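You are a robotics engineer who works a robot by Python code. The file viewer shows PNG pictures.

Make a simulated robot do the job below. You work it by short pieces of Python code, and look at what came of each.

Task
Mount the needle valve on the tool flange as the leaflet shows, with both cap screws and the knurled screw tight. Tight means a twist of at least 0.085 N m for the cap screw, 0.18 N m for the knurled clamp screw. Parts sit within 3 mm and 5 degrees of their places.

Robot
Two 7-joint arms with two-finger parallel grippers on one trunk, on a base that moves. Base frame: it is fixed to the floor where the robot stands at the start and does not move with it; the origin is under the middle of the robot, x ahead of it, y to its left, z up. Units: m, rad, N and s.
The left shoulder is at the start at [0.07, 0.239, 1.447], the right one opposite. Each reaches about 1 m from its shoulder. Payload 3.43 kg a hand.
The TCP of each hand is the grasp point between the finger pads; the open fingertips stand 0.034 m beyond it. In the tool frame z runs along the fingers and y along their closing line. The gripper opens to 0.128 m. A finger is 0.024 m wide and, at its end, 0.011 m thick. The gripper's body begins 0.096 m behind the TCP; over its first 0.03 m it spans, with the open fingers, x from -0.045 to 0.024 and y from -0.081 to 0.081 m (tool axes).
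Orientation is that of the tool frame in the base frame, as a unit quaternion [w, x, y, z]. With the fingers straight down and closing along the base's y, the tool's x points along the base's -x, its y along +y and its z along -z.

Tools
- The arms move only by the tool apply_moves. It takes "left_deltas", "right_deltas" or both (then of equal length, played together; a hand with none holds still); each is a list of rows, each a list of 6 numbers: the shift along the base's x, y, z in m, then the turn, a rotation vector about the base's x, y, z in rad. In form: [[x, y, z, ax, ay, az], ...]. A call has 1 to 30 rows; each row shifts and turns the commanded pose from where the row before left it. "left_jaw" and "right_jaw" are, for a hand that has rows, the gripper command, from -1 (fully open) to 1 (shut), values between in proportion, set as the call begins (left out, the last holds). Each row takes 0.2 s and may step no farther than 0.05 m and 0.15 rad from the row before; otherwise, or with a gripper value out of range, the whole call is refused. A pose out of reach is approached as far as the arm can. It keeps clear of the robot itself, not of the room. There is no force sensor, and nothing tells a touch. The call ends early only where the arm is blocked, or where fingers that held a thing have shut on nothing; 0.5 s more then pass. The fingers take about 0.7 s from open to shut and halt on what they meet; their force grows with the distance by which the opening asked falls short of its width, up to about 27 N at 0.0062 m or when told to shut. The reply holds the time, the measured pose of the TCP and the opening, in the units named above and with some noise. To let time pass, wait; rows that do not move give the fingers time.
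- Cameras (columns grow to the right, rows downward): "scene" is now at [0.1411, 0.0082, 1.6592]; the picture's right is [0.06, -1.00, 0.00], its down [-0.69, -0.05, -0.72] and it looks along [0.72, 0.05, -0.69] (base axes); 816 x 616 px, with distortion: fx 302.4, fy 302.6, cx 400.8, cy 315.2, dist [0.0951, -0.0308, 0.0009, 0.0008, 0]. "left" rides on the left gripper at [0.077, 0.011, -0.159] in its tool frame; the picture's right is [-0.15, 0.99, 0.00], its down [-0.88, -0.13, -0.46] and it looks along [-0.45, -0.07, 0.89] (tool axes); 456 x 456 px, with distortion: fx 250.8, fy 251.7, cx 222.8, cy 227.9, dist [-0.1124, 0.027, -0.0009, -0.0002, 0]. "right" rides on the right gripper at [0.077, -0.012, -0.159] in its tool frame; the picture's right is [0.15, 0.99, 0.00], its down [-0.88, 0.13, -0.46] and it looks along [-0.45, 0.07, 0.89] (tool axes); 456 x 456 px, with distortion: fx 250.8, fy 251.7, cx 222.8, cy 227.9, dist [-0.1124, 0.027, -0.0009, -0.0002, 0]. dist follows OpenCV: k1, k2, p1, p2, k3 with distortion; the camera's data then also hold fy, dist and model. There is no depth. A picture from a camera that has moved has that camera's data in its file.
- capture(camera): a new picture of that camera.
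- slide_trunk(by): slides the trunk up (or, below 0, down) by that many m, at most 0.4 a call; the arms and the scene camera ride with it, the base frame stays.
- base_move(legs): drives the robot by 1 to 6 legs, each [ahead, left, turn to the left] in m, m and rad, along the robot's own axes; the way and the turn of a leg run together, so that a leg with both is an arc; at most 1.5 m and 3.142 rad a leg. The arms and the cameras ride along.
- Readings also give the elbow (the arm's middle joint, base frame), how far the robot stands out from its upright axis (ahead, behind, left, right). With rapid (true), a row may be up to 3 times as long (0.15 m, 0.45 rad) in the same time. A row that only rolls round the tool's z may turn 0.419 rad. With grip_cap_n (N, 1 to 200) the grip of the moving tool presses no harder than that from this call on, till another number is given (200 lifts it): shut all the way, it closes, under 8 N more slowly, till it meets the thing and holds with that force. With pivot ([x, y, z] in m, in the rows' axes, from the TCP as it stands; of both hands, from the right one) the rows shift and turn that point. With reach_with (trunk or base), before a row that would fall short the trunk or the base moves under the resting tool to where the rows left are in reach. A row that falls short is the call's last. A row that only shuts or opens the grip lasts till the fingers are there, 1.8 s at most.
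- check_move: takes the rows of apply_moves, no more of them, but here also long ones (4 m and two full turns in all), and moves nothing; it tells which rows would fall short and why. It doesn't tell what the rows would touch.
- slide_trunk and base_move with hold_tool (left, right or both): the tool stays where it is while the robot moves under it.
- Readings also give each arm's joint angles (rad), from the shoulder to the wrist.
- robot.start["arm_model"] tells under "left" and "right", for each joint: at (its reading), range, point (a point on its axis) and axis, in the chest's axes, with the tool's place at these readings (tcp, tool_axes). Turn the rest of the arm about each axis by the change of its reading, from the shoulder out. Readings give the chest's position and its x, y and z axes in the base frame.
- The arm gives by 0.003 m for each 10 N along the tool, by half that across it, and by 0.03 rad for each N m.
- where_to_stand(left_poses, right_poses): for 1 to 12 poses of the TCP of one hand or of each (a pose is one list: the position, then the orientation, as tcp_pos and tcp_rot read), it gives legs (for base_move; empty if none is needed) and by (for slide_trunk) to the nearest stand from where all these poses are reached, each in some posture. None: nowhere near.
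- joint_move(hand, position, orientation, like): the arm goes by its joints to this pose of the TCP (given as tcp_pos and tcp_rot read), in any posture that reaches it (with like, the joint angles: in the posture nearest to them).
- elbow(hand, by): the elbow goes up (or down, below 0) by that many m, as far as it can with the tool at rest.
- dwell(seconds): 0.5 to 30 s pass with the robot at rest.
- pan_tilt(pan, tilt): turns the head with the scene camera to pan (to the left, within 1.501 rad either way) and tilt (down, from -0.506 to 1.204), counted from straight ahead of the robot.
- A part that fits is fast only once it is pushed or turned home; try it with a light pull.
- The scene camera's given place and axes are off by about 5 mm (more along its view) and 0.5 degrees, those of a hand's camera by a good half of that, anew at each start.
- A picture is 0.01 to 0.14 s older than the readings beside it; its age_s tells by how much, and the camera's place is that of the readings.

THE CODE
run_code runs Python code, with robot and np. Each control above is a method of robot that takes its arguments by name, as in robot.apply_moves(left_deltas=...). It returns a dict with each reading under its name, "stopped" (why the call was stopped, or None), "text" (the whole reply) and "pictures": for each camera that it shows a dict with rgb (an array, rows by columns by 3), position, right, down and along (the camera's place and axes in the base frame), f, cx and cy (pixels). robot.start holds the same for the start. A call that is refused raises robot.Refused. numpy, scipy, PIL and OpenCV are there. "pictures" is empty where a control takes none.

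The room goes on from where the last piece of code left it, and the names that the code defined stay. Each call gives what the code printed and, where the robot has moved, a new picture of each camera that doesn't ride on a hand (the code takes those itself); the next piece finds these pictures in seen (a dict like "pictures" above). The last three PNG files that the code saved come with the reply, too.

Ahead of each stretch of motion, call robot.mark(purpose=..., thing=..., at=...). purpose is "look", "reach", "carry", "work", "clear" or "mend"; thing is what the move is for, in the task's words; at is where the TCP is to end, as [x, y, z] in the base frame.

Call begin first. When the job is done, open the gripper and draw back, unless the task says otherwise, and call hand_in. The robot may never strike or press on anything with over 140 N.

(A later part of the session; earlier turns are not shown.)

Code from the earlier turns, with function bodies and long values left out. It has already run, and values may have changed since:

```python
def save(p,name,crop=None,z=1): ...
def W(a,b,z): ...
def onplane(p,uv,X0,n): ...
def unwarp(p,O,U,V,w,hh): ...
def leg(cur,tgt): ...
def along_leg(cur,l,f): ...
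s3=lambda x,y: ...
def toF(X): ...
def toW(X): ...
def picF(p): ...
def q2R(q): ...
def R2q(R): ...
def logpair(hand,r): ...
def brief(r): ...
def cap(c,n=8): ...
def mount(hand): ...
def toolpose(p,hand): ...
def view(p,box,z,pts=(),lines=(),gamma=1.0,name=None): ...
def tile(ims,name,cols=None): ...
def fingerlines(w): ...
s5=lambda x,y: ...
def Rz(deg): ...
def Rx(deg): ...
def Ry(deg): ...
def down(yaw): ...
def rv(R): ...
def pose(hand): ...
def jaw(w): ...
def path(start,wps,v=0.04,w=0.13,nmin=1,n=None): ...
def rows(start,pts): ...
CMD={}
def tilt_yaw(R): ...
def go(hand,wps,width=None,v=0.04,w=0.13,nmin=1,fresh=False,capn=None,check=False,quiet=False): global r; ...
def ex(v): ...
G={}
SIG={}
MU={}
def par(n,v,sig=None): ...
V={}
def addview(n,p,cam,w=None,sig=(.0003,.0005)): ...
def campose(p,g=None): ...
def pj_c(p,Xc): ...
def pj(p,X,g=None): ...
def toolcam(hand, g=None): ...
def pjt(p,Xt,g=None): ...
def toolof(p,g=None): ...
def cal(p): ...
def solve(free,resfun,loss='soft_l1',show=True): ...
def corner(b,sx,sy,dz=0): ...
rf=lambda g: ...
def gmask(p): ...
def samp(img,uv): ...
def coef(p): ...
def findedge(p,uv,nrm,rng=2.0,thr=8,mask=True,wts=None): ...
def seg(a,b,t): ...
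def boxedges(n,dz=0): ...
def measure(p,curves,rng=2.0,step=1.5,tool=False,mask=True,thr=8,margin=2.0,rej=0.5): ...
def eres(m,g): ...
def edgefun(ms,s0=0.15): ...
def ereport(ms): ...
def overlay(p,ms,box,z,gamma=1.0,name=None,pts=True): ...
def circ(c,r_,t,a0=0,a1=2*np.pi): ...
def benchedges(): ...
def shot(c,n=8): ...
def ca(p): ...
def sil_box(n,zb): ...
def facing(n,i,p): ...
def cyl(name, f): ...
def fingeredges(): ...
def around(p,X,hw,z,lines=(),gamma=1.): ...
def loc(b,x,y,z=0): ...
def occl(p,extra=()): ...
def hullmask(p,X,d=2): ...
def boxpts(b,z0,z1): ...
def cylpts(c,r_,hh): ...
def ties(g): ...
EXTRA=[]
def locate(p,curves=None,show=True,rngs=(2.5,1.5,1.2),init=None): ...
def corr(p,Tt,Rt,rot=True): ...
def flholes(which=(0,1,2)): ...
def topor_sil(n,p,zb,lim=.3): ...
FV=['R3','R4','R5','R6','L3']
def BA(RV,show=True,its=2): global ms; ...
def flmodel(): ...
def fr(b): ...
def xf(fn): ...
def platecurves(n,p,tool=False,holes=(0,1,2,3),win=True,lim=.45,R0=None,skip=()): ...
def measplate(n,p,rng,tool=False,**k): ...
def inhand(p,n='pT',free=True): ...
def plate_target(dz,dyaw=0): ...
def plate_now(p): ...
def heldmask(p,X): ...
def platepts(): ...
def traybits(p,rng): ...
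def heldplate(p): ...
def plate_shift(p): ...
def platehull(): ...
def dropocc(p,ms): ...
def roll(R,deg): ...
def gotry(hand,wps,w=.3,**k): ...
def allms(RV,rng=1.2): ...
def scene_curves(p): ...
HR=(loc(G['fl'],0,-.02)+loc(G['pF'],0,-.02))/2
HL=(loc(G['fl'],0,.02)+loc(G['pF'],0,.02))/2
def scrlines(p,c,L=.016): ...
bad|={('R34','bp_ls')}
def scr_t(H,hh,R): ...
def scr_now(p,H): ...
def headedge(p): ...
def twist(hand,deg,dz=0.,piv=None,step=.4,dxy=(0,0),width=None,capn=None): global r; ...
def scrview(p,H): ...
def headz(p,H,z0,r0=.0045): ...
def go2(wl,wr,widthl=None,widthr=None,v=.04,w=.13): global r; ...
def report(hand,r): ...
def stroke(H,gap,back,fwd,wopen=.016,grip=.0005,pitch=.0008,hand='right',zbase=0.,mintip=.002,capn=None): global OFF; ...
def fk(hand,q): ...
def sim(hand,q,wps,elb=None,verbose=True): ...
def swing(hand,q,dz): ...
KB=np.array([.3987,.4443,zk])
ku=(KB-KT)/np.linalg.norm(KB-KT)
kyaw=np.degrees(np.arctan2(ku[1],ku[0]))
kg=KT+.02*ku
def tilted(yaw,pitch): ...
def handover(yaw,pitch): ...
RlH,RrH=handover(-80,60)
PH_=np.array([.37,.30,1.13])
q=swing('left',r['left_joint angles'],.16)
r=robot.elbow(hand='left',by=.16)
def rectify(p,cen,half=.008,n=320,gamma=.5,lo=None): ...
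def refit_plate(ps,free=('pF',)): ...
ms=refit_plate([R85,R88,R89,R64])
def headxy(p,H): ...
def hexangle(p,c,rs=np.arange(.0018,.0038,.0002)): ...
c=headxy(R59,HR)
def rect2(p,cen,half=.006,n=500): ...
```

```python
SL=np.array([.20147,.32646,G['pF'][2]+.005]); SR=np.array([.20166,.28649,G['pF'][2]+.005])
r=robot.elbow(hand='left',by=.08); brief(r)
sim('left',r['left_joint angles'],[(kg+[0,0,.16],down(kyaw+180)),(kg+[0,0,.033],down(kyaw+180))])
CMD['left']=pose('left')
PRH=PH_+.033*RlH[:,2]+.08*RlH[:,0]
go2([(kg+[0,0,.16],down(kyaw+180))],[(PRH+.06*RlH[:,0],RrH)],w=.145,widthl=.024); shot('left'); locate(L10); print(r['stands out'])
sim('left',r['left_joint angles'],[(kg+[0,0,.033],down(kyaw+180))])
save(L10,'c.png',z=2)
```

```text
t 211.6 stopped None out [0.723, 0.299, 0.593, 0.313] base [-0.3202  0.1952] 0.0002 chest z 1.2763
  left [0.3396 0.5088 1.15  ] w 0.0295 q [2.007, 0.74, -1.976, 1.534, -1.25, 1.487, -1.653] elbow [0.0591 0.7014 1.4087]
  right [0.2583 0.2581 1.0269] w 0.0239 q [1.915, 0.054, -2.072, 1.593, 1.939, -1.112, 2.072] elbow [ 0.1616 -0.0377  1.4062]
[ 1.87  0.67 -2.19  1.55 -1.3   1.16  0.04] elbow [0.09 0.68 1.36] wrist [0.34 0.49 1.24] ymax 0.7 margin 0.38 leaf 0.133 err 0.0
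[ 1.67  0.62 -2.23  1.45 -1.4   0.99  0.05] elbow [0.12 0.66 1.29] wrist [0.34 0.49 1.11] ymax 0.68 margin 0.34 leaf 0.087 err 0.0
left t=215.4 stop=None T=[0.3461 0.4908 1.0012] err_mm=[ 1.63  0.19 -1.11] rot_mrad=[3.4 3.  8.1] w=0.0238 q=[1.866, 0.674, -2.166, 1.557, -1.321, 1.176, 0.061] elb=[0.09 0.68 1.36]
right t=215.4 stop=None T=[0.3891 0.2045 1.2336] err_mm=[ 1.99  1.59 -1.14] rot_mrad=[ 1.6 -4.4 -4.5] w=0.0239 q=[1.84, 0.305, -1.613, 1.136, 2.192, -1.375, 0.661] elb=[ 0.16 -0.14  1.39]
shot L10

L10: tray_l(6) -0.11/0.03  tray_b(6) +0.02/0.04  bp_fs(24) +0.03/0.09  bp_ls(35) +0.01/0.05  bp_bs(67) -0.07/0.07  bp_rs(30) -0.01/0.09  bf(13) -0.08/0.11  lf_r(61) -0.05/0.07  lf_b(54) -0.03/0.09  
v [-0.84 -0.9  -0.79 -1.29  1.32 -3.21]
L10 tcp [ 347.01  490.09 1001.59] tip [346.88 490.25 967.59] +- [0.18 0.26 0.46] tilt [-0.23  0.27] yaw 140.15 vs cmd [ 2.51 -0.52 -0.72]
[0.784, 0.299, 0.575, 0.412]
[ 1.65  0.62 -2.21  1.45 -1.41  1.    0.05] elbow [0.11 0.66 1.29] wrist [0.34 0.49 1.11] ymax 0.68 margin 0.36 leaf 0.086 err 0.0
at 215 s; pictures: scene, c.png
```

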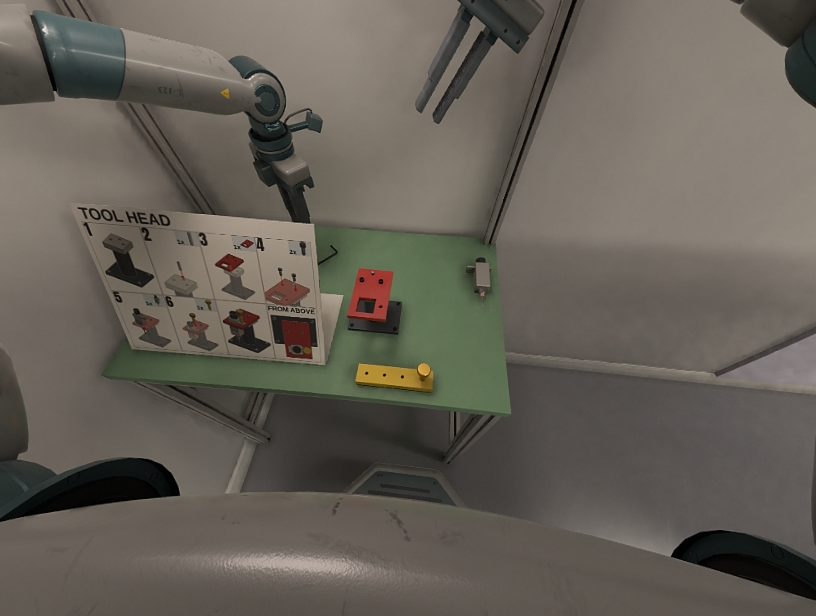

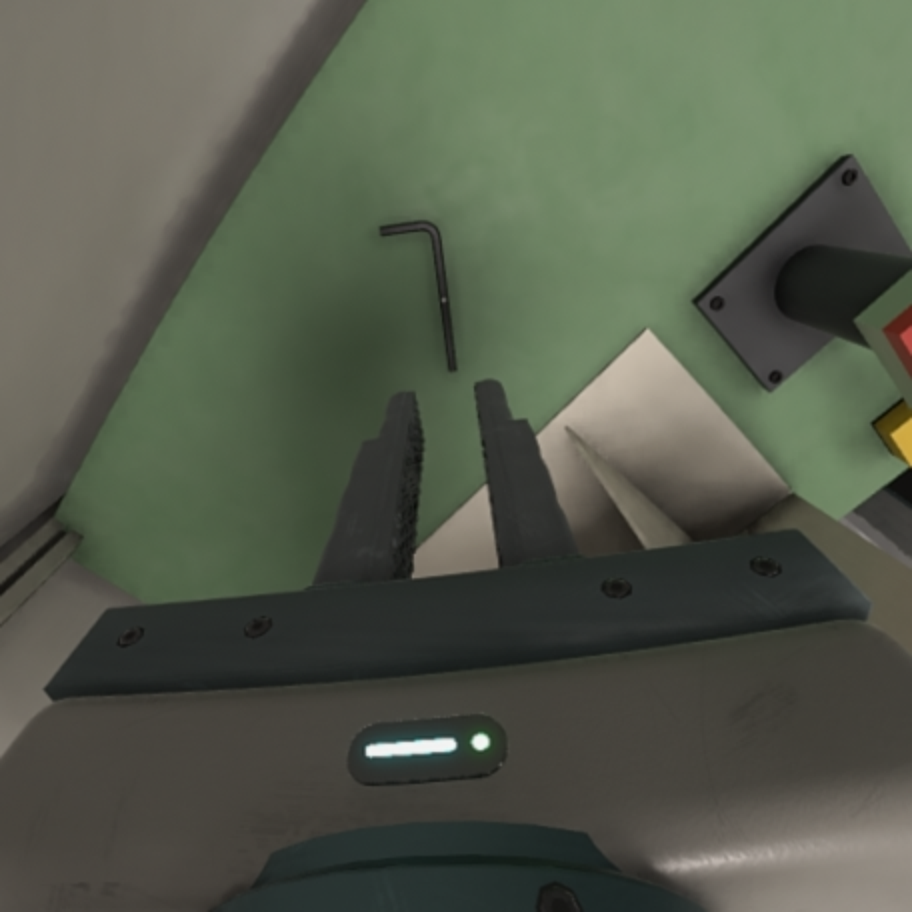

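```python
go('left',[corr(L10,kg+[0,0,.05],down(kyaw+180))],v=.03); shot('left'); locate(L11)
def keycurves(n,R0=None,tool=False,l1=(.012,None),l2=(.012,None),ends=True,frame=None):
    # key frame: origin at the corner, x toward the long arm's tip, y along the short arm
    def fm(g,p):
        o=g[n][:3]; R=ex(g[n][3:])@R0
        if frame is not None: T,Rm=frame(g); o=T+Rm@o; R=Rm@R
        return o,R,(toolcam(p['cam'],g)[0] if tool else campose(p,g)[0])
    L=[]
    for k,lim in((0,l1),(1,l2)):
        if lim is None: continue
        for sg in(1,-1):
            def fn(g,t,p,k=k,sg=sg,lim=lim):
                o,R,c=fm(g,p); X=seg(o+lim[0]*R[:,k],o+(lim[1] or g['KD'][k]-.001)*R[:,k],t); nn=np.cross(R[:,k],o-c); nn/=np.linalg.norm(nn); return X+sg*g['KD'][2]*nn
            L.append((f'k{k}{"+-"[sg<0]}',fn))
    E=[]
    for k,lim in((0,l1),(1,l2)):
        if lim is None: continue
        def fn(g,t,p,k=k):
            o,R,c=fm(g,p); e=o+g['KD'][k]*R[:,k]; nn=np.cross(R[:,k],e-c); nn/=np.linalg.norm(nn); b=np.cross(nn,R[:,k]); b=-b*np.sign(b@(e-c))*np.sign(R[:,k]@(e-c)); a=(t-.5)*1.0
            return e+.002*(np.sin(a)[:,None]*nn+np.cos(a)[:,None]*b)
        E.append((f'k{k}e',fn))
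    return L,E
def measend(p,cv,rng,tool=False):
    out=[];P_=pjt if tool else pj
    for name,fn in cv:
        t=np.array([.25,.5,.75]); uv=P_(p,fn(G,t,p)); d=uv[2]-uv[0]; d/=np.linalg.norm(d); nrm=np.tile([-d[1],d[0]],(3,1)); e,ok=findedge(p,uv,nrm,rng,5,False)
        if ok.all(): out.append(dict(p=p,name=name,fn=fn,t=t,e=e,n=nrm,tool=tool,w=.6))
    return out
ks=np.array([-ku[1],ku[0],0]); RK0=np.array([-ku,ks,np.cross(-ku,ks)]).T
par('K0',np.r_[KB,0,0,0],[.003,.003,.001,1e-4,1e-4,.03]); par('KD',[.09,.032,.0023],[.003,.003,.001])
KL,KE=keycurves('K0',RK0)
LV=['L2','L3','L7','L8','L9','L10','L11']; KV=['L7','L8','L9','L10','L11','R40','R89','R10']; FV+=['L9','L10']
bad|={('L9','bp_ls'),('L9','lf_r'),('L9','bf'),('L11','bf'),('R88','lf_r')}
for it in range(3):
    ms=[]
    for v in LV:
        p=V[v]; m_=measure(p,scene_curves(p),rng=1.3)
        if v in FV: m_+=[m for m in measure(p,fingeredges(),tool=True,rng=1.2) if p['w']>.05 or m['name'].endswith('-1')]
        ms+=dropocc(p,m_)
    for v in KV: ms+=measure(V[v],KL,rng=1.2 if it else 1.0)+measend(V[v],KE,2.)
    if it:
        for m in ms: m['w']*=1/np.sqrt(1+np.mean(eres(m,G)**2)/.3**2)
    solve(['m_left','K0','KD']+['v_'+v for v in LV],edgefun(ms),show=it==2)
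ereport(ms); T,Rm=toolof(L11); print(T,tilt_yaw(Rm),G['bench'])
overlay(L11,ms,(160,90,300,260),6,name='a.png'); save(L11,'b.png',z=2)
```

```text
left t=217.0 stop=None T=[0.3427 0.4909 0.8925] err_mm=[ 0.67 -0.21 -0.55] rot_mrad=[4.9 3.3 1.2] w=0.0238 q=[1.658, 0.658, -2.138, 1.497, -1.459, 1.063, 0.073] elb=[0.1  0.68 1.29]
shot L11

L11: bp_fs(6) -0.08/0.11  bp_ls(45) -0.02/0.08  bp_bs(57) -0.06/0.06  lf_r(48) -0.02/0.06  lf_b(52) -0.01/0.08  
v [-1.12 -0.81 -0.53 -1.54  0.61 -5.87]
L11 tcp [343.69 490.58 892.73] tip [343.72 490.67 858.73] +- [0.28 0.2  0.54] tilt [0.06 0.16] yaw 139.19 vs cmd [ 1.69 -0.55 -0.31]
m_left [-0.63 -0.26 -4.84 -0.69  1.36  0.84] +- [0.2  0.22 0.15 1.12 0.93 0.77]
K0 [398.23 443.72 841.37   0.     0.   -14.27] +- [0.13 0.09 0.17 0.1  0.1  1.58]
KD [92.06 33.1   2.82] +- [0.14 0.14 0.02]
v_L2 [ 0.03  0.02  0.27 -2.38 -1.77 -1.35] +- [0.55 0.56 0.51 1.28 1.17 1.31]
v_L3 [ 0.06  0.57  0.01  1.25 -1.76 -1.19] +- [0.56 0.41 0.36 1.21 1.27 1.49]
v_L7 [ 1.34  0.91 -0.57  0.53 -1.93 -1.7 ] +- [0.49 0.39 0.29 1.2  1.16 1.12]
v_L8 [ 0.17  0.7  -0.44 -0.43 -1.47 -3.25] +- [0.43 0.46 0.33 1.25 1.07 0.99]
v_L9 [-0.5  -0.35  0.71  0.91 -1.71 -2.5 ] +- [0.7  0.69 0.53 1.58 1.48 1.87]
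v_L10 [-0.75 -0.79 -0.33 -0.41  1.31 -1.25] +- [0.35 0.36 0.38 1.34 1.24 0.91]
v_L11 [-0.97 -0.89 -0.54 -1.27 -0.21 -3.57] +- [0.31 0.38 0.28 1.66 1.33 0.95]

L2: tray_b(33) -0.05/0.11  fl_f(18) -0.06/0.12  fl_l(14) -0.01/0.07  fl_r(14) +0.06/0.07  bp_fs(30) -0.04/0.10  bp_bs(9) -0.09/0.19  bp_rs(14) -0.10/0.16  br(33) -0.00/0.13  
L3: tray_f(44) +0.10/0.08  tray_b(51) +0.03/0.11  fl_f(23) -0.04/0.13  fl_b(14) -0.14/0.15  fl_r(21) -0.00/0.08  bp_fs(21) +0.03/0.09  bp_bs(19) +0.15/0.12  bf(64) -0.07/0.08  pl0_r(13) -0.02/0.07  ftip1(11) -0.14/0.06  ffar1(28) +0.07/0.06  ftip-1(10) -0.20/0.07  ffar-1(29) +0.07/0.12  
L7: tray_f(44) +0.03/0.05  tray_l(15) +0.41/0.08  tray_b(26) +0.09/0.19  bp_fs(7) -0.03/0.13  bp_bs(19) +0.27/0.09  bf(62) -0.01/0.08  pF_of(11) +0.07/0.27  pF_ol(42) +0.02/0.11  pF_ob(25) -0.10/0.07  pF_or(55) +0.02/0.13  pF_wl(14) -0.20/0.09  pF_wb(11) +0.08/0.28  
L8: tray_f(35) +0.14/0.08  tray_l(12) +0.09/0.06  tray_b(10) +0.15/0.05  bp_ls(28) -0.03/0.09  bf(96) -0.08/0.08  lf_r(34) +0.04/0.05  lf_b(65) -0.07/0.08  pF_of(23) +0.00/0.05  pF_ol(39) -0.04/0.07  pF_or(27) +0.08/0.13  pF_wl(12) +0.04/0.10  pF_wb(6) -0.11/0.29  
L9: lf_b(73) +0.03/0.07  ftip-1(11) +0.00/0.16  ffar-1(24) -0.10/0.21  
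L10: tray_l(6) -0.14/0.03  tray_b(6) +0.02/0.04  bp_fs(24) +0.03/0.10  bp_ls(35) +0.00/0.06  bp_bs(67) -0.09/0.07  bp_rs(30) -0.04/0.09  bf(13) -0.08/0.11  lf_r(61) -0.03/0.06  lf_b(54) -0.01/0.09  ftip-1(11) +0.13/0.15  ffar-1(25) +0.09/0.19  
L11: bp_fs(6) -0.04/0.11  bp_ls(45) -0.03/0.07  bp_bs(57) -0.05/0.06  lf_r(48) -0.02/0.07  lf_b(52) -0.06/0.08  
L7: k0+(20) +0.05/0.11  k0-(20) +0.06/0.12  k1+(3) -0.06/0.06  k1-(3) +0.29/0.03  k0e(3) -0.15/0.02  k1e(3) +0.12/0.02  
L8: k0+(22) +0.23/0.24  k0-(22) -0.17/0.16  k1+(3) +0.14/0.04  k1-(3) +0.25/0.06  k0e(3) -0.02/0.00  k1e(3) +0.11/0.00  
L9: k0+(25) +0.17/0.10  k0-(25) -0.31/0.14  k1+(4) -0.03/0.05  k1-(4) -0.04/0.05  k0e(3) -0.17/0.01  k1e(3) -0.10/0.03  
L10: k0+(37) +0.14/0.09  k0-(37) -0.24/0.14  k1+(8) +0.12/0.17  k1-(8) -0.29/0.07  k0e(3) +0.04/0.03  k1e(3) +0.00/0.05  
L11: k0+(54) +0.11/0.08  k0-(47) -0.10/0.10  k1+(13) +0.08/0.07  k1-(13) -0.08/0.07  k0e(3) -0.22/0.01  k1e(3) +0.03/0.05  
R40: k0+(40) -0.45/0.10  k0-(39) +0.17/0.13  k1+(7) -0.09/0.03  k1-(7) +0.28/0.05  k0e(3) +0.14/0.02  k1e(3) -0.27/0.03  
R89: k0+(37) -0.26/0.09  k0-(37) +0.29/0.10  k1+(5) -0.05/0.07  k1-(5) -0.11/0.07  k0e(3) +0.09/0.03  k1e(3) -0.04/0.02  
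R10: k0+(26) -0.20/0.09  k0-(23) +0.37/0.09  k1+(3) -0.22/0.04  k1-(3) +0.02/0.02  k0e(3) +0.13/0.01  k1e(3) +0.17/0.05  
[0.3438 0.4905 0.8927] (array([0.0573, 0.1317]), np.float64(139.05135226419821)) [0.0042 0.0017 0.8403 0.0057]
at 217 s; pictures: scene, a.png, b.png
```

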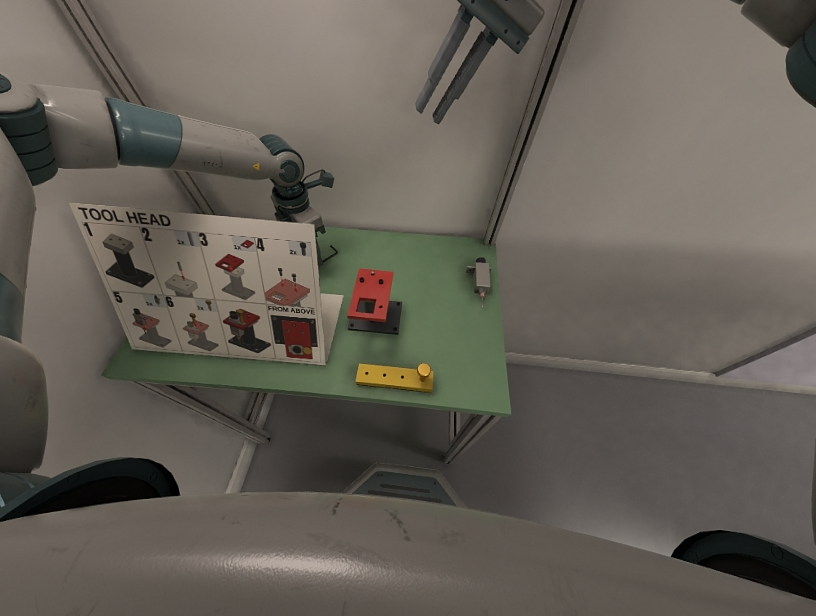

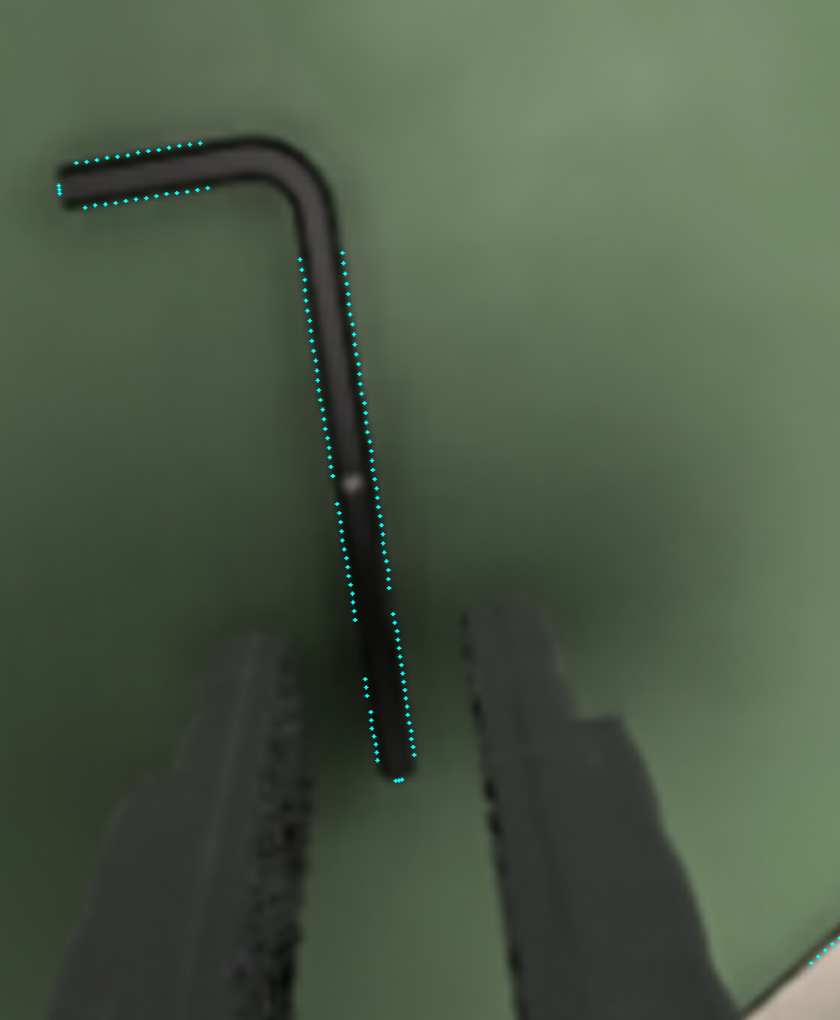

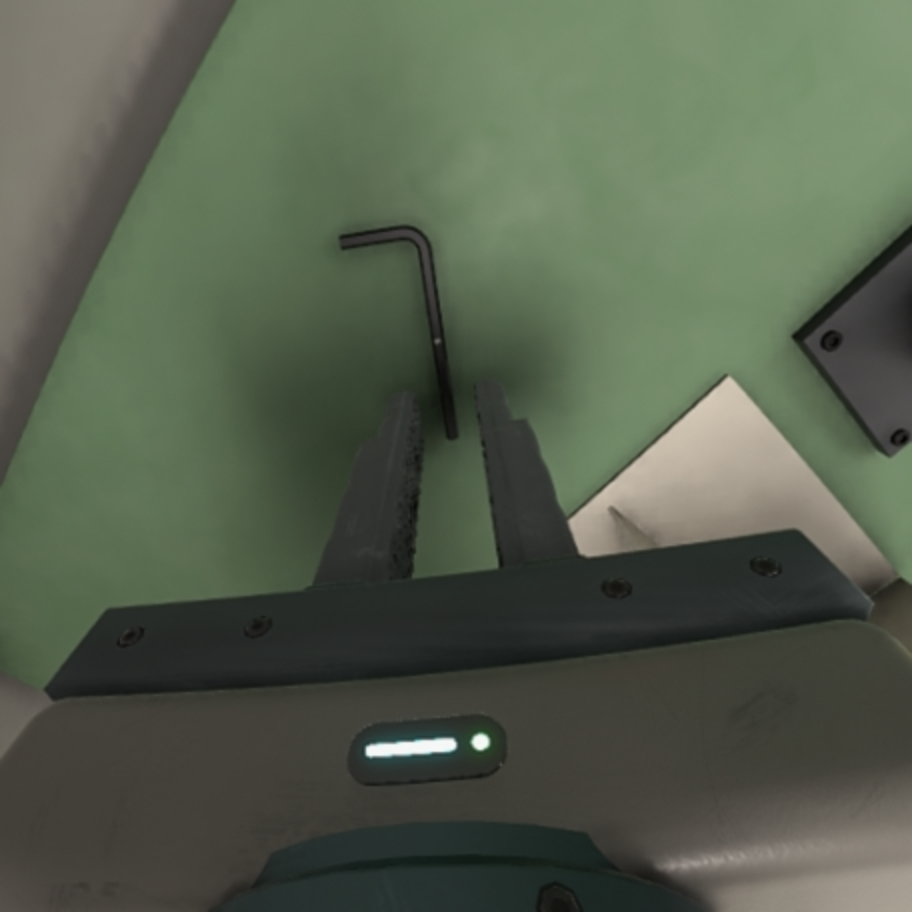

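```python
RK=ex(G['K0'][3:])@RK0; KB=G['K0'][:3].copy(); ku=-RK[:,0]; kyaw=np.degrees(np.arctan2(ku[1],ku[0])); kg=KB-.072*ku; print(kyaw,kg)
EXTRA[:]=[lambda p,rng:measure(p,KL,rng=min(rng,1.2))]
go('left',[corr(L11,[kg[0],kg[1],.8398+.034],down(kyaw+180))],v=.008); shot('left'); T,Rm=locate(L12,init=L11); print(Rm.T@(kg-T)); EXTRA[:]=[]
overlay(L12,L12['ms'],(160,90,456,300),4,gamma=.7,name='a.png');
```

```text
-41.3306268436 [0.3442 0.4913 0.8414]
left t=218.1 stop=None T=[0.3468 0.4927 0.8734] err_mm=[ 4.43  0.75 -0.77] rot_mrad=[1.6 3.  8.2] w=0.0235 q=[1.621, 0.649, -2.133, 1.463, -1.461, 1.04, 0.052] elb=[0.11 0.68 1.28]
shot L12

L12: bp_ls(46) -0.11/0.13  bp_bs(45) +0.00/0.07  lf_r(40) -0.22/0.06  lf_b(55) -0.04/0.06  k0-(40) +0.09/0.16  k1+(15) +0.05/0.08  k1-(15) -0.05/0.06  
v [-0.46  0.48 -2.9  -1.75  1.56 -2.99]
L12 tcp [347.23 491.87 876.25] tip [347.18 491.73 842.25] +- [0.06 0.06 0.26] tilt [-0.08 -0.23] yaw 139.08 vs cmd [ 4.82 -0.05  2.09]
[-0.002   0.0023  0.0349]
at 218 s; pictures: scene, a.png
```

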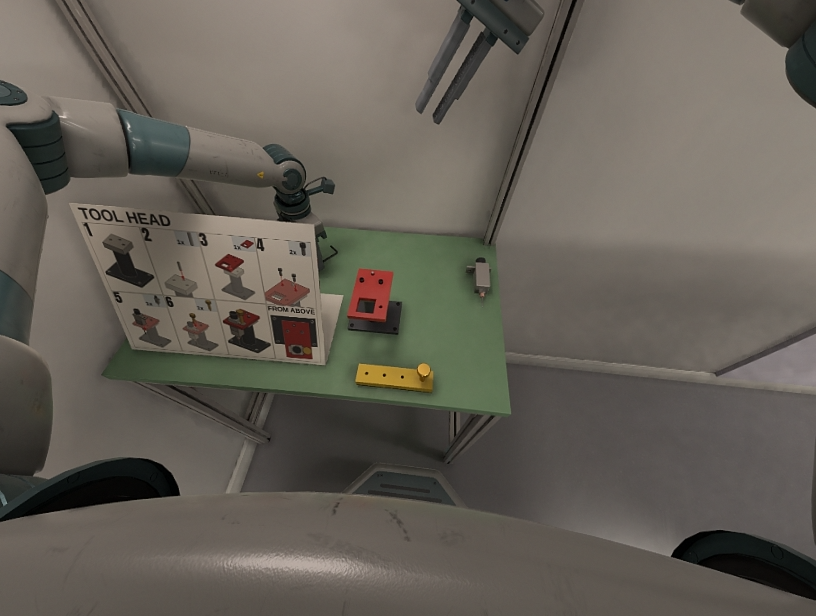

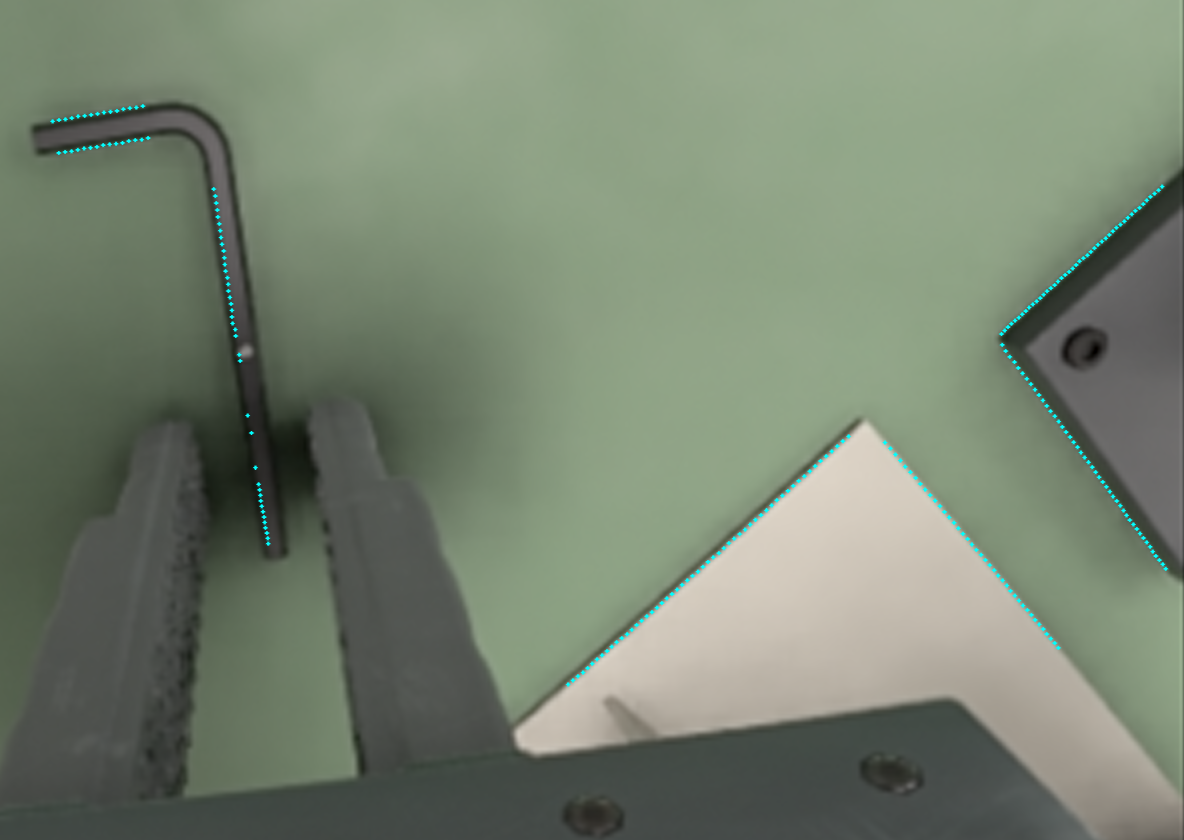

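```python
_fe=findedge; POL=[None]
def findedge(p,uv,nrm,rng=2.0,thr=8,mask=True,wts=None): return _fe(p,uv,nrm,rng,thr,mask,POL[0] if wts is None else wts)
def measpol(p,cv,inside,rng,tool=False,ch=(1/3,1/3,1/3),**k):
    # brighter outside; inside: 3D point(s) function
    P_=pjt if tool else pj; out=[]
    name,fn=cv; uv=P_(p,fn(G,np.array([.5,.501]),p)); d=uv[1]-uv[0]; nrm=np.array([-d[1],d[0]]); sg=np.sign(nrm@(uv[0]-P_(p,inside)[0]))
    POL[0]=sg*np.array(ch)
    try: out=measure(p,[cv],rng=rng,tool=tool,**k)
    finally: POL[0]=None
    return out
def measkey(p,L,rng,tool=False,**k):
    out=[]
    for i in range(0,len(L),2):
        mid=(L[i][1](G,np.array([.5]),p)+L[i+1][1](G,np.array([.5]),p))/2
        for c in L[i:i+2]: out+=measpol(p,c,mid,rng,tool,**k)
    return out
EXTRA[:]=[lambda p,rng:measkey(p,KL,rng)+measend(p,KE,2.)]
T,Rm=locate(L12,init=L11,rngs=(3.,2.,1.2)); print(Rm.T@(kg-T))
overlay(L12,L12['ms'],(160,90,456,300),4,gamma=.7,name='a.png');
```

```text
L12: bp_ls(45) -0.03/0.08  bp_bs(46) -0.05/0.06  lf_r(41) -0.03/0.07  lf_b(55) -0.10/0.07  k0+(46) +0.17/0.14  k0-(43) -0.13/0.07  k1+(15) +0.03/0.07  k1-(15) +0.00/0.07  
v [ 0.9  -0.52 -1.67 -3.25  0.35 -0.8 ]
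L12 tcp [346.41 491.05 874.83] tip [346.33 490.96 840.83] +- [0.05 0.04 0.25] tilt [-0.13 -0.17] yaw 138.94 vs cmd [ 4.   -0.87  0.67]
[-0.0018  0.0012  0.0335]
at 218 s; pictures: a.png
```

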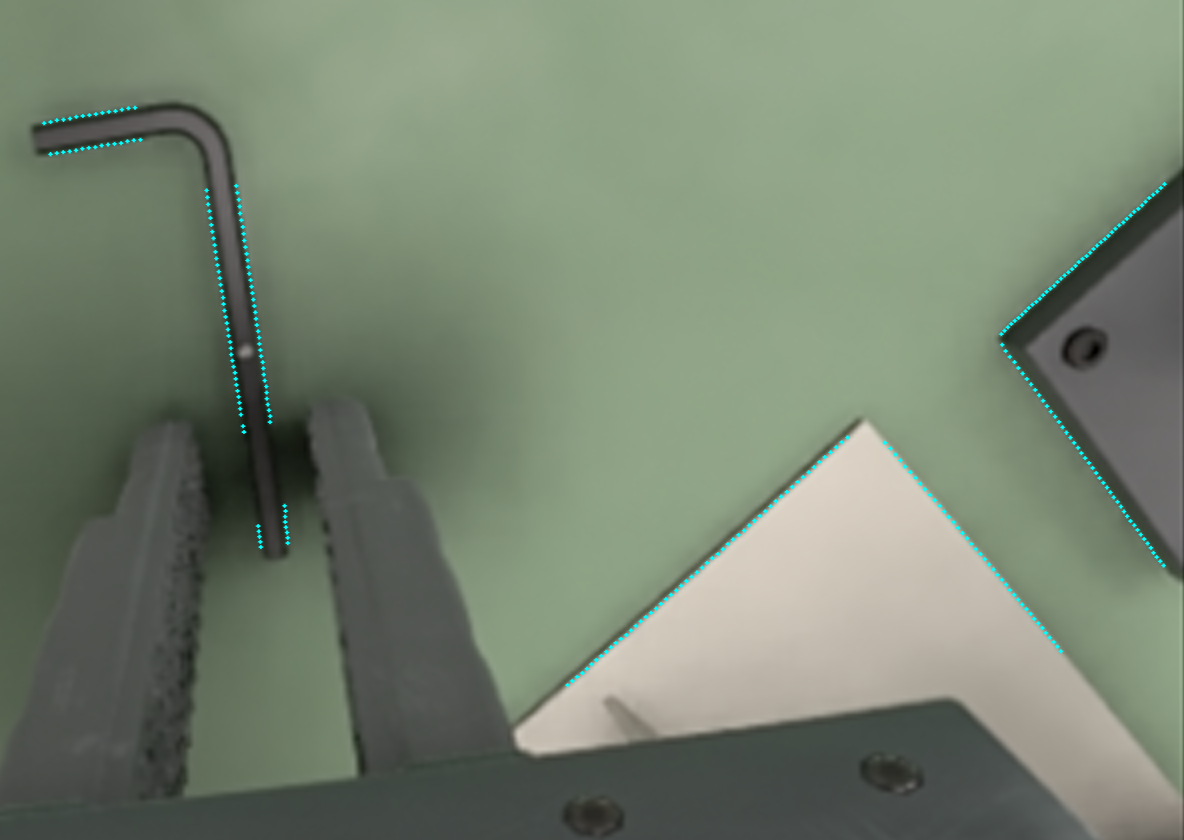

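```python
go('left',[(CMD['left'][0]+[-.0012,-.0005,-.0015],None)]); shot('left'); T,Rm=locate(L13,rngs=(3.,2.,1.2)); print(Rm.T@(kg-T))
```

```text
left t=218.6 stop=None T=[0.345  0.4907 0.8741] err_mm=[ 3.77 -0.68  1.47] rot_mrad=[ 1.5 -2.6 10.3] w=0.0243 q=[1.621, 0.649, -2.135, 1.468, -1.468, 1.037, 0.059] elb=[0.11 0.68 1.28]
shot L13

L13: bp_ls(44) +0.00/0.07  bp_bs(45) -0.00/0.06  lf_r(40) +0.00/0.09  lf_b(55) -0.02/0.07  k0+(44) +0.18/0.10  k0-(43) -0.13/0.09  k1+(15) +0.05/0.07  k1-(15) -0.03/0.06  
v [-1.39 -0.08 -0.83 -1.22 -2.01 -0.87]
L13 tcp [346.27 491.07 874.83] tip [346.49 490.97 840.83] +- [0.05 0.04 0.25] tilt [ 0.36 -0.18] yaw 139.02 vs cmd [ 5.06 -0.35  2.17]
[-0.002   0.0013  0.0334]
at 219 s; pictures: scene
```

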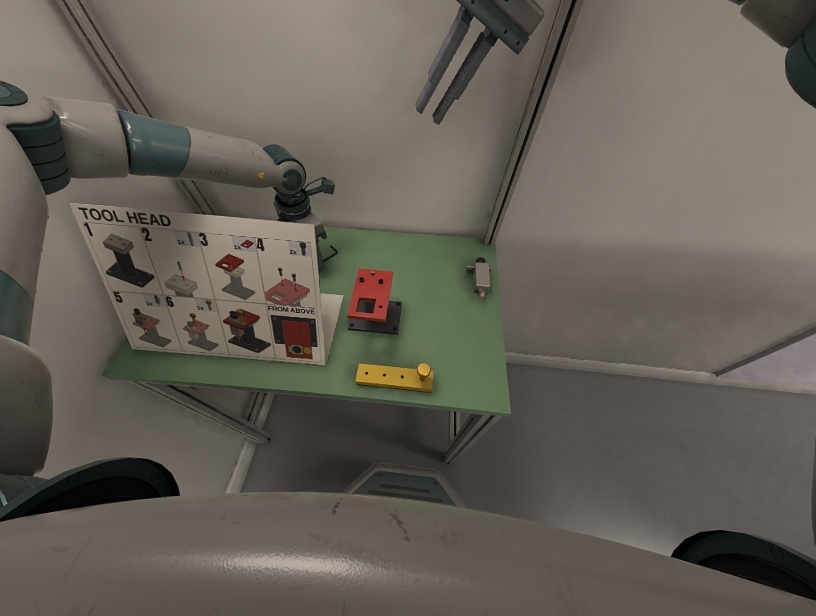

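```python
go('left',[(CMD['left'][0]+[.0005,0,.002],None)],width=0); shot('left'); EXTRA[:]=[traybits]
robot.mark(purpose="carry",thing="hex key",at=list(toW(PH_)))
if r['left_gripper_width']>.002:
    go('left',[(CMD['left'][0]+[.003,0,.12],None)],v=.025); shot('left')
    tile([view(p,(150,110,270,250),6,gamma=.7) for p in(L14,L15)],'a.png')
```

```text
left t=219.3 stop=None T=[0.3452 0.4912 0.8752] err_mm=[ 3.49 -0.19  0.53] rot_mrad=[ 3.1 -0.5  7.9] w=0.0043 q=[1.623, 0.651, -2.135, 1.471, -1.468, 1.038, 0.061] elb=[0.11 0.67 1.28]
shot L14
left t=221.2 stop=None T=[0.346  0.4911 0.9929] err_mm=[ 1.27 -0.33 -1.76] rot_mrad=[1.4 0.6 9.4] w=0.0043 q=[1.812, 0.698, -2.094, 1.557, -1.372, 1.204, 0.054] elb=[0.09 0.69 1.35]
shot L15
at 221 s; pictures: scene, a.png
```

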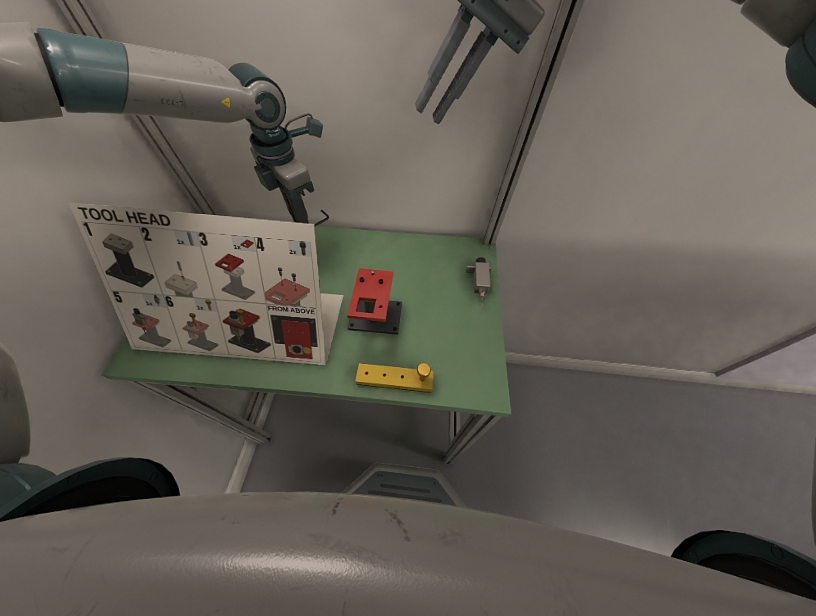

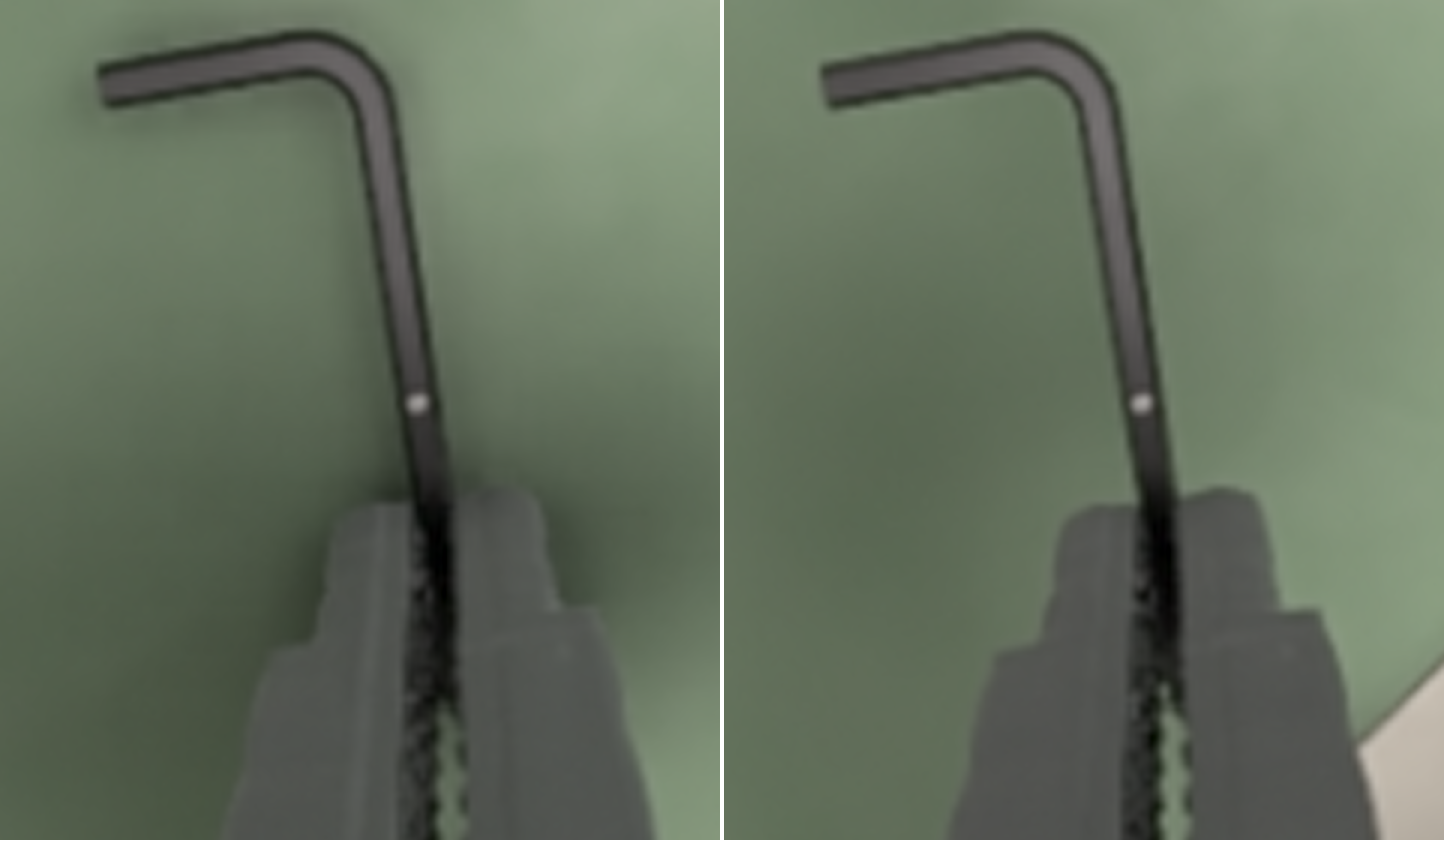

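```python
RKL=np.array([[-1,0,0],[0,-1,0],[0,0,1.]]).T
par('KLh',[.070,0,.0332,0,0,0],[.003,.001,.0003,.003,.003,.02]); KLl,KEl=keycurves('KLh',RKL,tool=True,l1=(.012,.054))
for rng in(3,1.2):
    ms=measkey(L15,KLl,rng,True)+measend(L15,KEl[1:],2,True); solve(['KLh'],edgefun(ms),show=rng<2)
ereport(ms)
wps=[(PH_+[-.012,.09,-.025],handover(-72,42)[0]),(PH_,RlH)]
Tr,Rr=pose('right'); Fr=seg(Tr+.034*Rr[:,2],Tr-.1*Rr[:,2],np.linspace(0,1,10))
print([round(min(np.linalg.norm(Fr-(p_+R_@x),axis=1).min() for x in([.07,0,.033],[.07,-.033,.033],[.1,.01,-.17])),3) for p_,R_ in path(CMD['left'],wps)])
sim('left',r['left_joint angles'],wps); go('left',wps,check=True)
go('left',wps,v=.03,w=.11); shot('left'); shot('right'); shot('scene'); print(r['stands out'])
save(L16,'a.png',z=2); save(R90,'b.png',z=2)
```

```text
KLh [70.79  0.26 33.24 -0.21 -0.15  3.99] +- [0.07 0.1  0.29 2.99 3.   2.77]

L15: k0+(33) +0.06/0.07  k0-(33) -0.08/0.08  k1+(15) -0.02/0.09  k1-(15) +0.02/0.09  k1e(3) +0.11/0.00  
[np.float64(0.199), np.float64(0.194), np.float64(0.193), np.float64(0.197), np.float64(0.197), np.float64(0.169), np.float64(0.142), np.float64(0.113), np.float64(0.079), np.float64(0.046), np.float64(0.034)]
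[ 1.68  0.89 -1.73  1.66 -1.08  0.87 -0.67] elbow [0.04 0.75 1.3 ] wrist [0.31 0.54 1.28] ymax 0.75 margin 0.48 leaf 0.125 err 0.0
[ 1.49  0.79 -1.52  1.58 -0.84  0.78 -0.96] elbow [0.07 0.72 1.25] wrist [0.33 0.5  1.25] ymax 0.75 margin 0.85 leaf 0.146 err 0.0
every row is in reach
left t=224.5 stop=None T=[0.3717 0.3    1.1312] err_mm=[1.74 0.03 1.22] rot_mrad=[0.9 7.8 4.8] w=0.0043 q=[1.517, 0.794, -1.539, 1.597, -0.834, 0.768, -0.937] elb=[0.07 0.72 1.26]
shot L16
shot R90
shot P10
[0.784, 0.299, 0.598, 0.411]
at 224 s; pictures: scene, a.png, b.png
```

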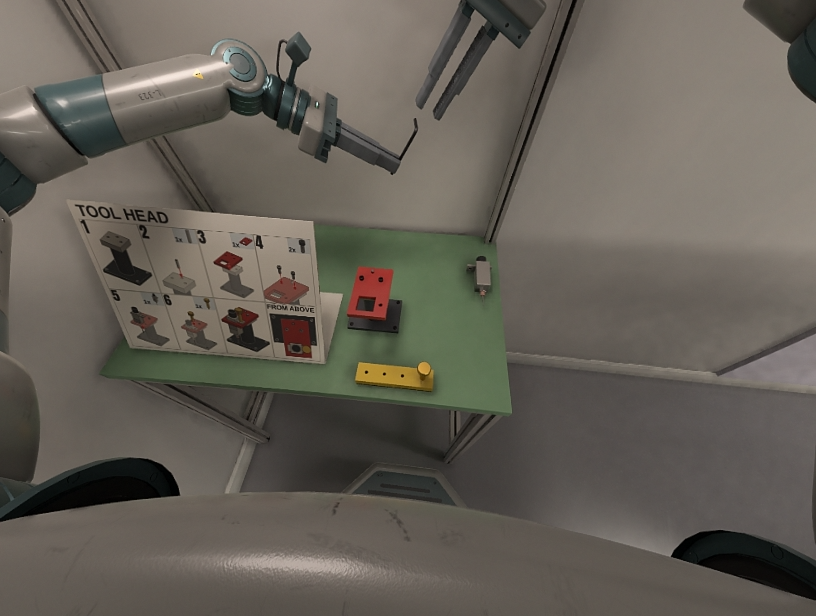

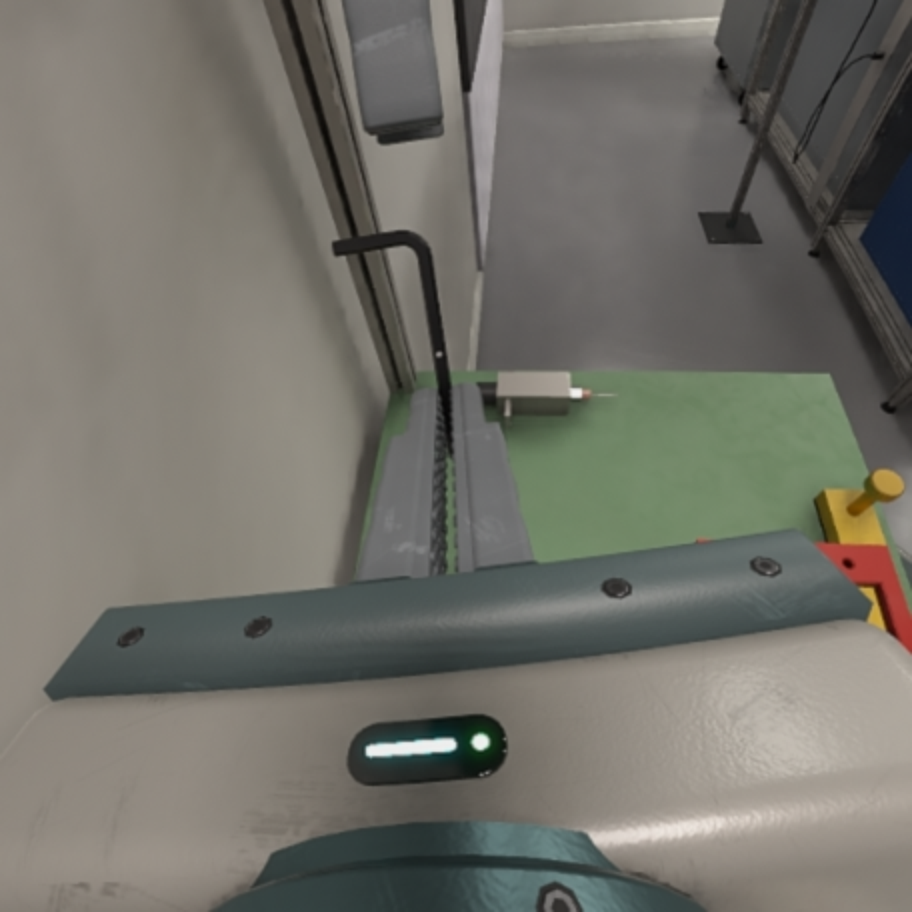

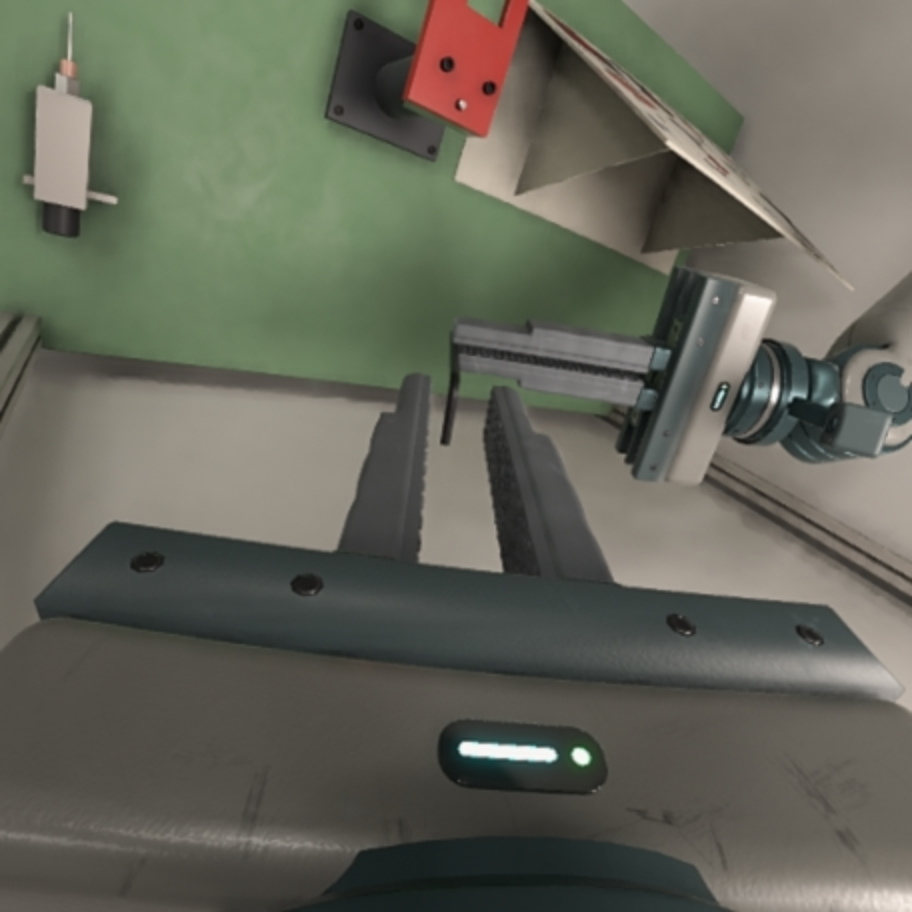

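```python
par('fw',[.012,.034],[.001,.001])
def rfinger(pr,z0=.028,z1=-.02):
    L=[]
    for sg in(1,-1):
        def fn(g,t,p,sg=sg):
            T,Rm=toolof(pr,g); y=pr['w']/2+.005; return T+seg(np.array([sg*g['fw'][0],y,z0]),np.array([sg*g['fw'][0],y,z1]),t)@Rm.T
        L.append((f'rf{sg}',fn))
    return L
def relfit(pl,pr,l1=(.012,.056),l2=(.012,None),z1=.002):
    KW,KWe=keycurves('KLh',RKL,l1=l1,l2=l2,frame=lambda g:toolof(pl,g))
    for p in(pl,pr): SIG['v_'+p['name']][:]=[.0008]*3+[.003]*3
    for rng in(3,2,1.2):
        ms=measkey(pl,KLl,rng,True)+measkey(pr,KW,rng,mask=False)+measend(pr,KWe[1:],rng)+measure(pl,rfinger(pr,z1=z1),rng=min(rng,2),mask=False,thr=4)
        for k in range(2):
            solve(['KLh','fw','v_'+pl['name'],'v_'+pr['name']],edgefun(ms),show=False)
            for m in ms: m['w']=1/np.sqrt(1+np.mean(eres(m,G)**2)/.4**2)
    ereport(ms); Tl,Rl=toolof(pl); Tr,Rr=toolof(pr); o=Tl+Rl@G['KLh'][:3]; R=Rl@ex(G['KLh'][3:])@RKL
    print('key corner in right tool',np.round(Rr.T@(o-Tr)*1e3,2),'long',np.round(Rr.T@R[:,0],4),'short',np.round(Rr.T@R[:,1],4),G['fw'],G['KLh'])
    return o,R,ms
MU['KLh']=G['KLh'].copy(); SIG['KLh'][:]=[.001,.001,.0005,.01,.01,.01]
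o_,R_,ms=relfit(L16,R90)
def right_on_key(o,R,x=.001,z=.010):
    Rr=np.array([-R[:,1],np.cross(R[:,0],-R[:,1]),R[:,0]]).T; return o-Rr@[x,0,z],Rr
robot.mark(purpose="reach",thing="hex key",at=list(toW(right_on_key(o_,R_)[0])))
wp=[corr(R90,*right_on_key(o_,R_))]; go('right',wp,check=True)
go('right',wp,v=.02,width=.018); shot('left'); shot('right')
o_,R_,ms=relfit(L17,R91)
tile([overlay(L17,ms,(150,50,270,230),5,gamma=.7),overlay(R91,ms,(190,150,270,270),7.5,gamma=.7)],'a.png')
```

```text
L16: k0+(33) -0.11/0.10  k0-(33) +0.12/0.11  k1+(14) -0.03/0.11  k1-(13) +0.02/0.10  
R90: k0+(5) -0.35/0.02  k0-(5) +0.33/0.09  k1+(9) -0.43/0.08  k1-(9) +0.40/0.08  k1e(3) +0.00/0.05  
L16: rf1(28) -0.00/0.17  rf-1(30) +0.00/0.27  
key corner in right tool [-0.36 -0.55 67.18] long [0.0119 0.0024 0.9999] short [-0.9999  0.0015  0.0119] [0.0126 0.034 ] [ 0.0708  0.0002  0.0334 -0.0015  0.0004  0.0027]
every row is in reach
right t=226.0 stop=None T=[0.3867 0.2322 1.1833] err_mm=[ 2.73  1.21 -1.71] rot_mrad=[-3.3 -5.5 -1.9] w=0.0178 q=[1.775, 0.271, -1.616, 1.154, 2.149, -1.321, 0.677] elb=[ 0.17 -0.12  1.36]
shot L17
shot R91

L17: k0+(22) -0.09/0.10  k0-(22) +0.11/0.13  k1+(12) -0.02/0.10  k1-(12) +0.01/0.14  
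R91: k0+(9) -0.41/0.11  k0-(8) +0.43/0.09  k1+(12) -0.56/0.08  k1-(12) +0.56/0.06  k1e(3) -0.00/0.01  
L17: rf1(23) +0.00/0.18  rf-1(12) +0.01/0.40  
key corner in right tool [ 1.45  0.55 10.2 ] long [-0.0095  0.0114  0.9999] short [-1.      0.0005 -0.0095] [0.0128 0.034 ] [ 0.0708  0.0003  0.0334  0.0002 -0.0035  0.004 ]
at 226 s; pictures: scene, a.png
```

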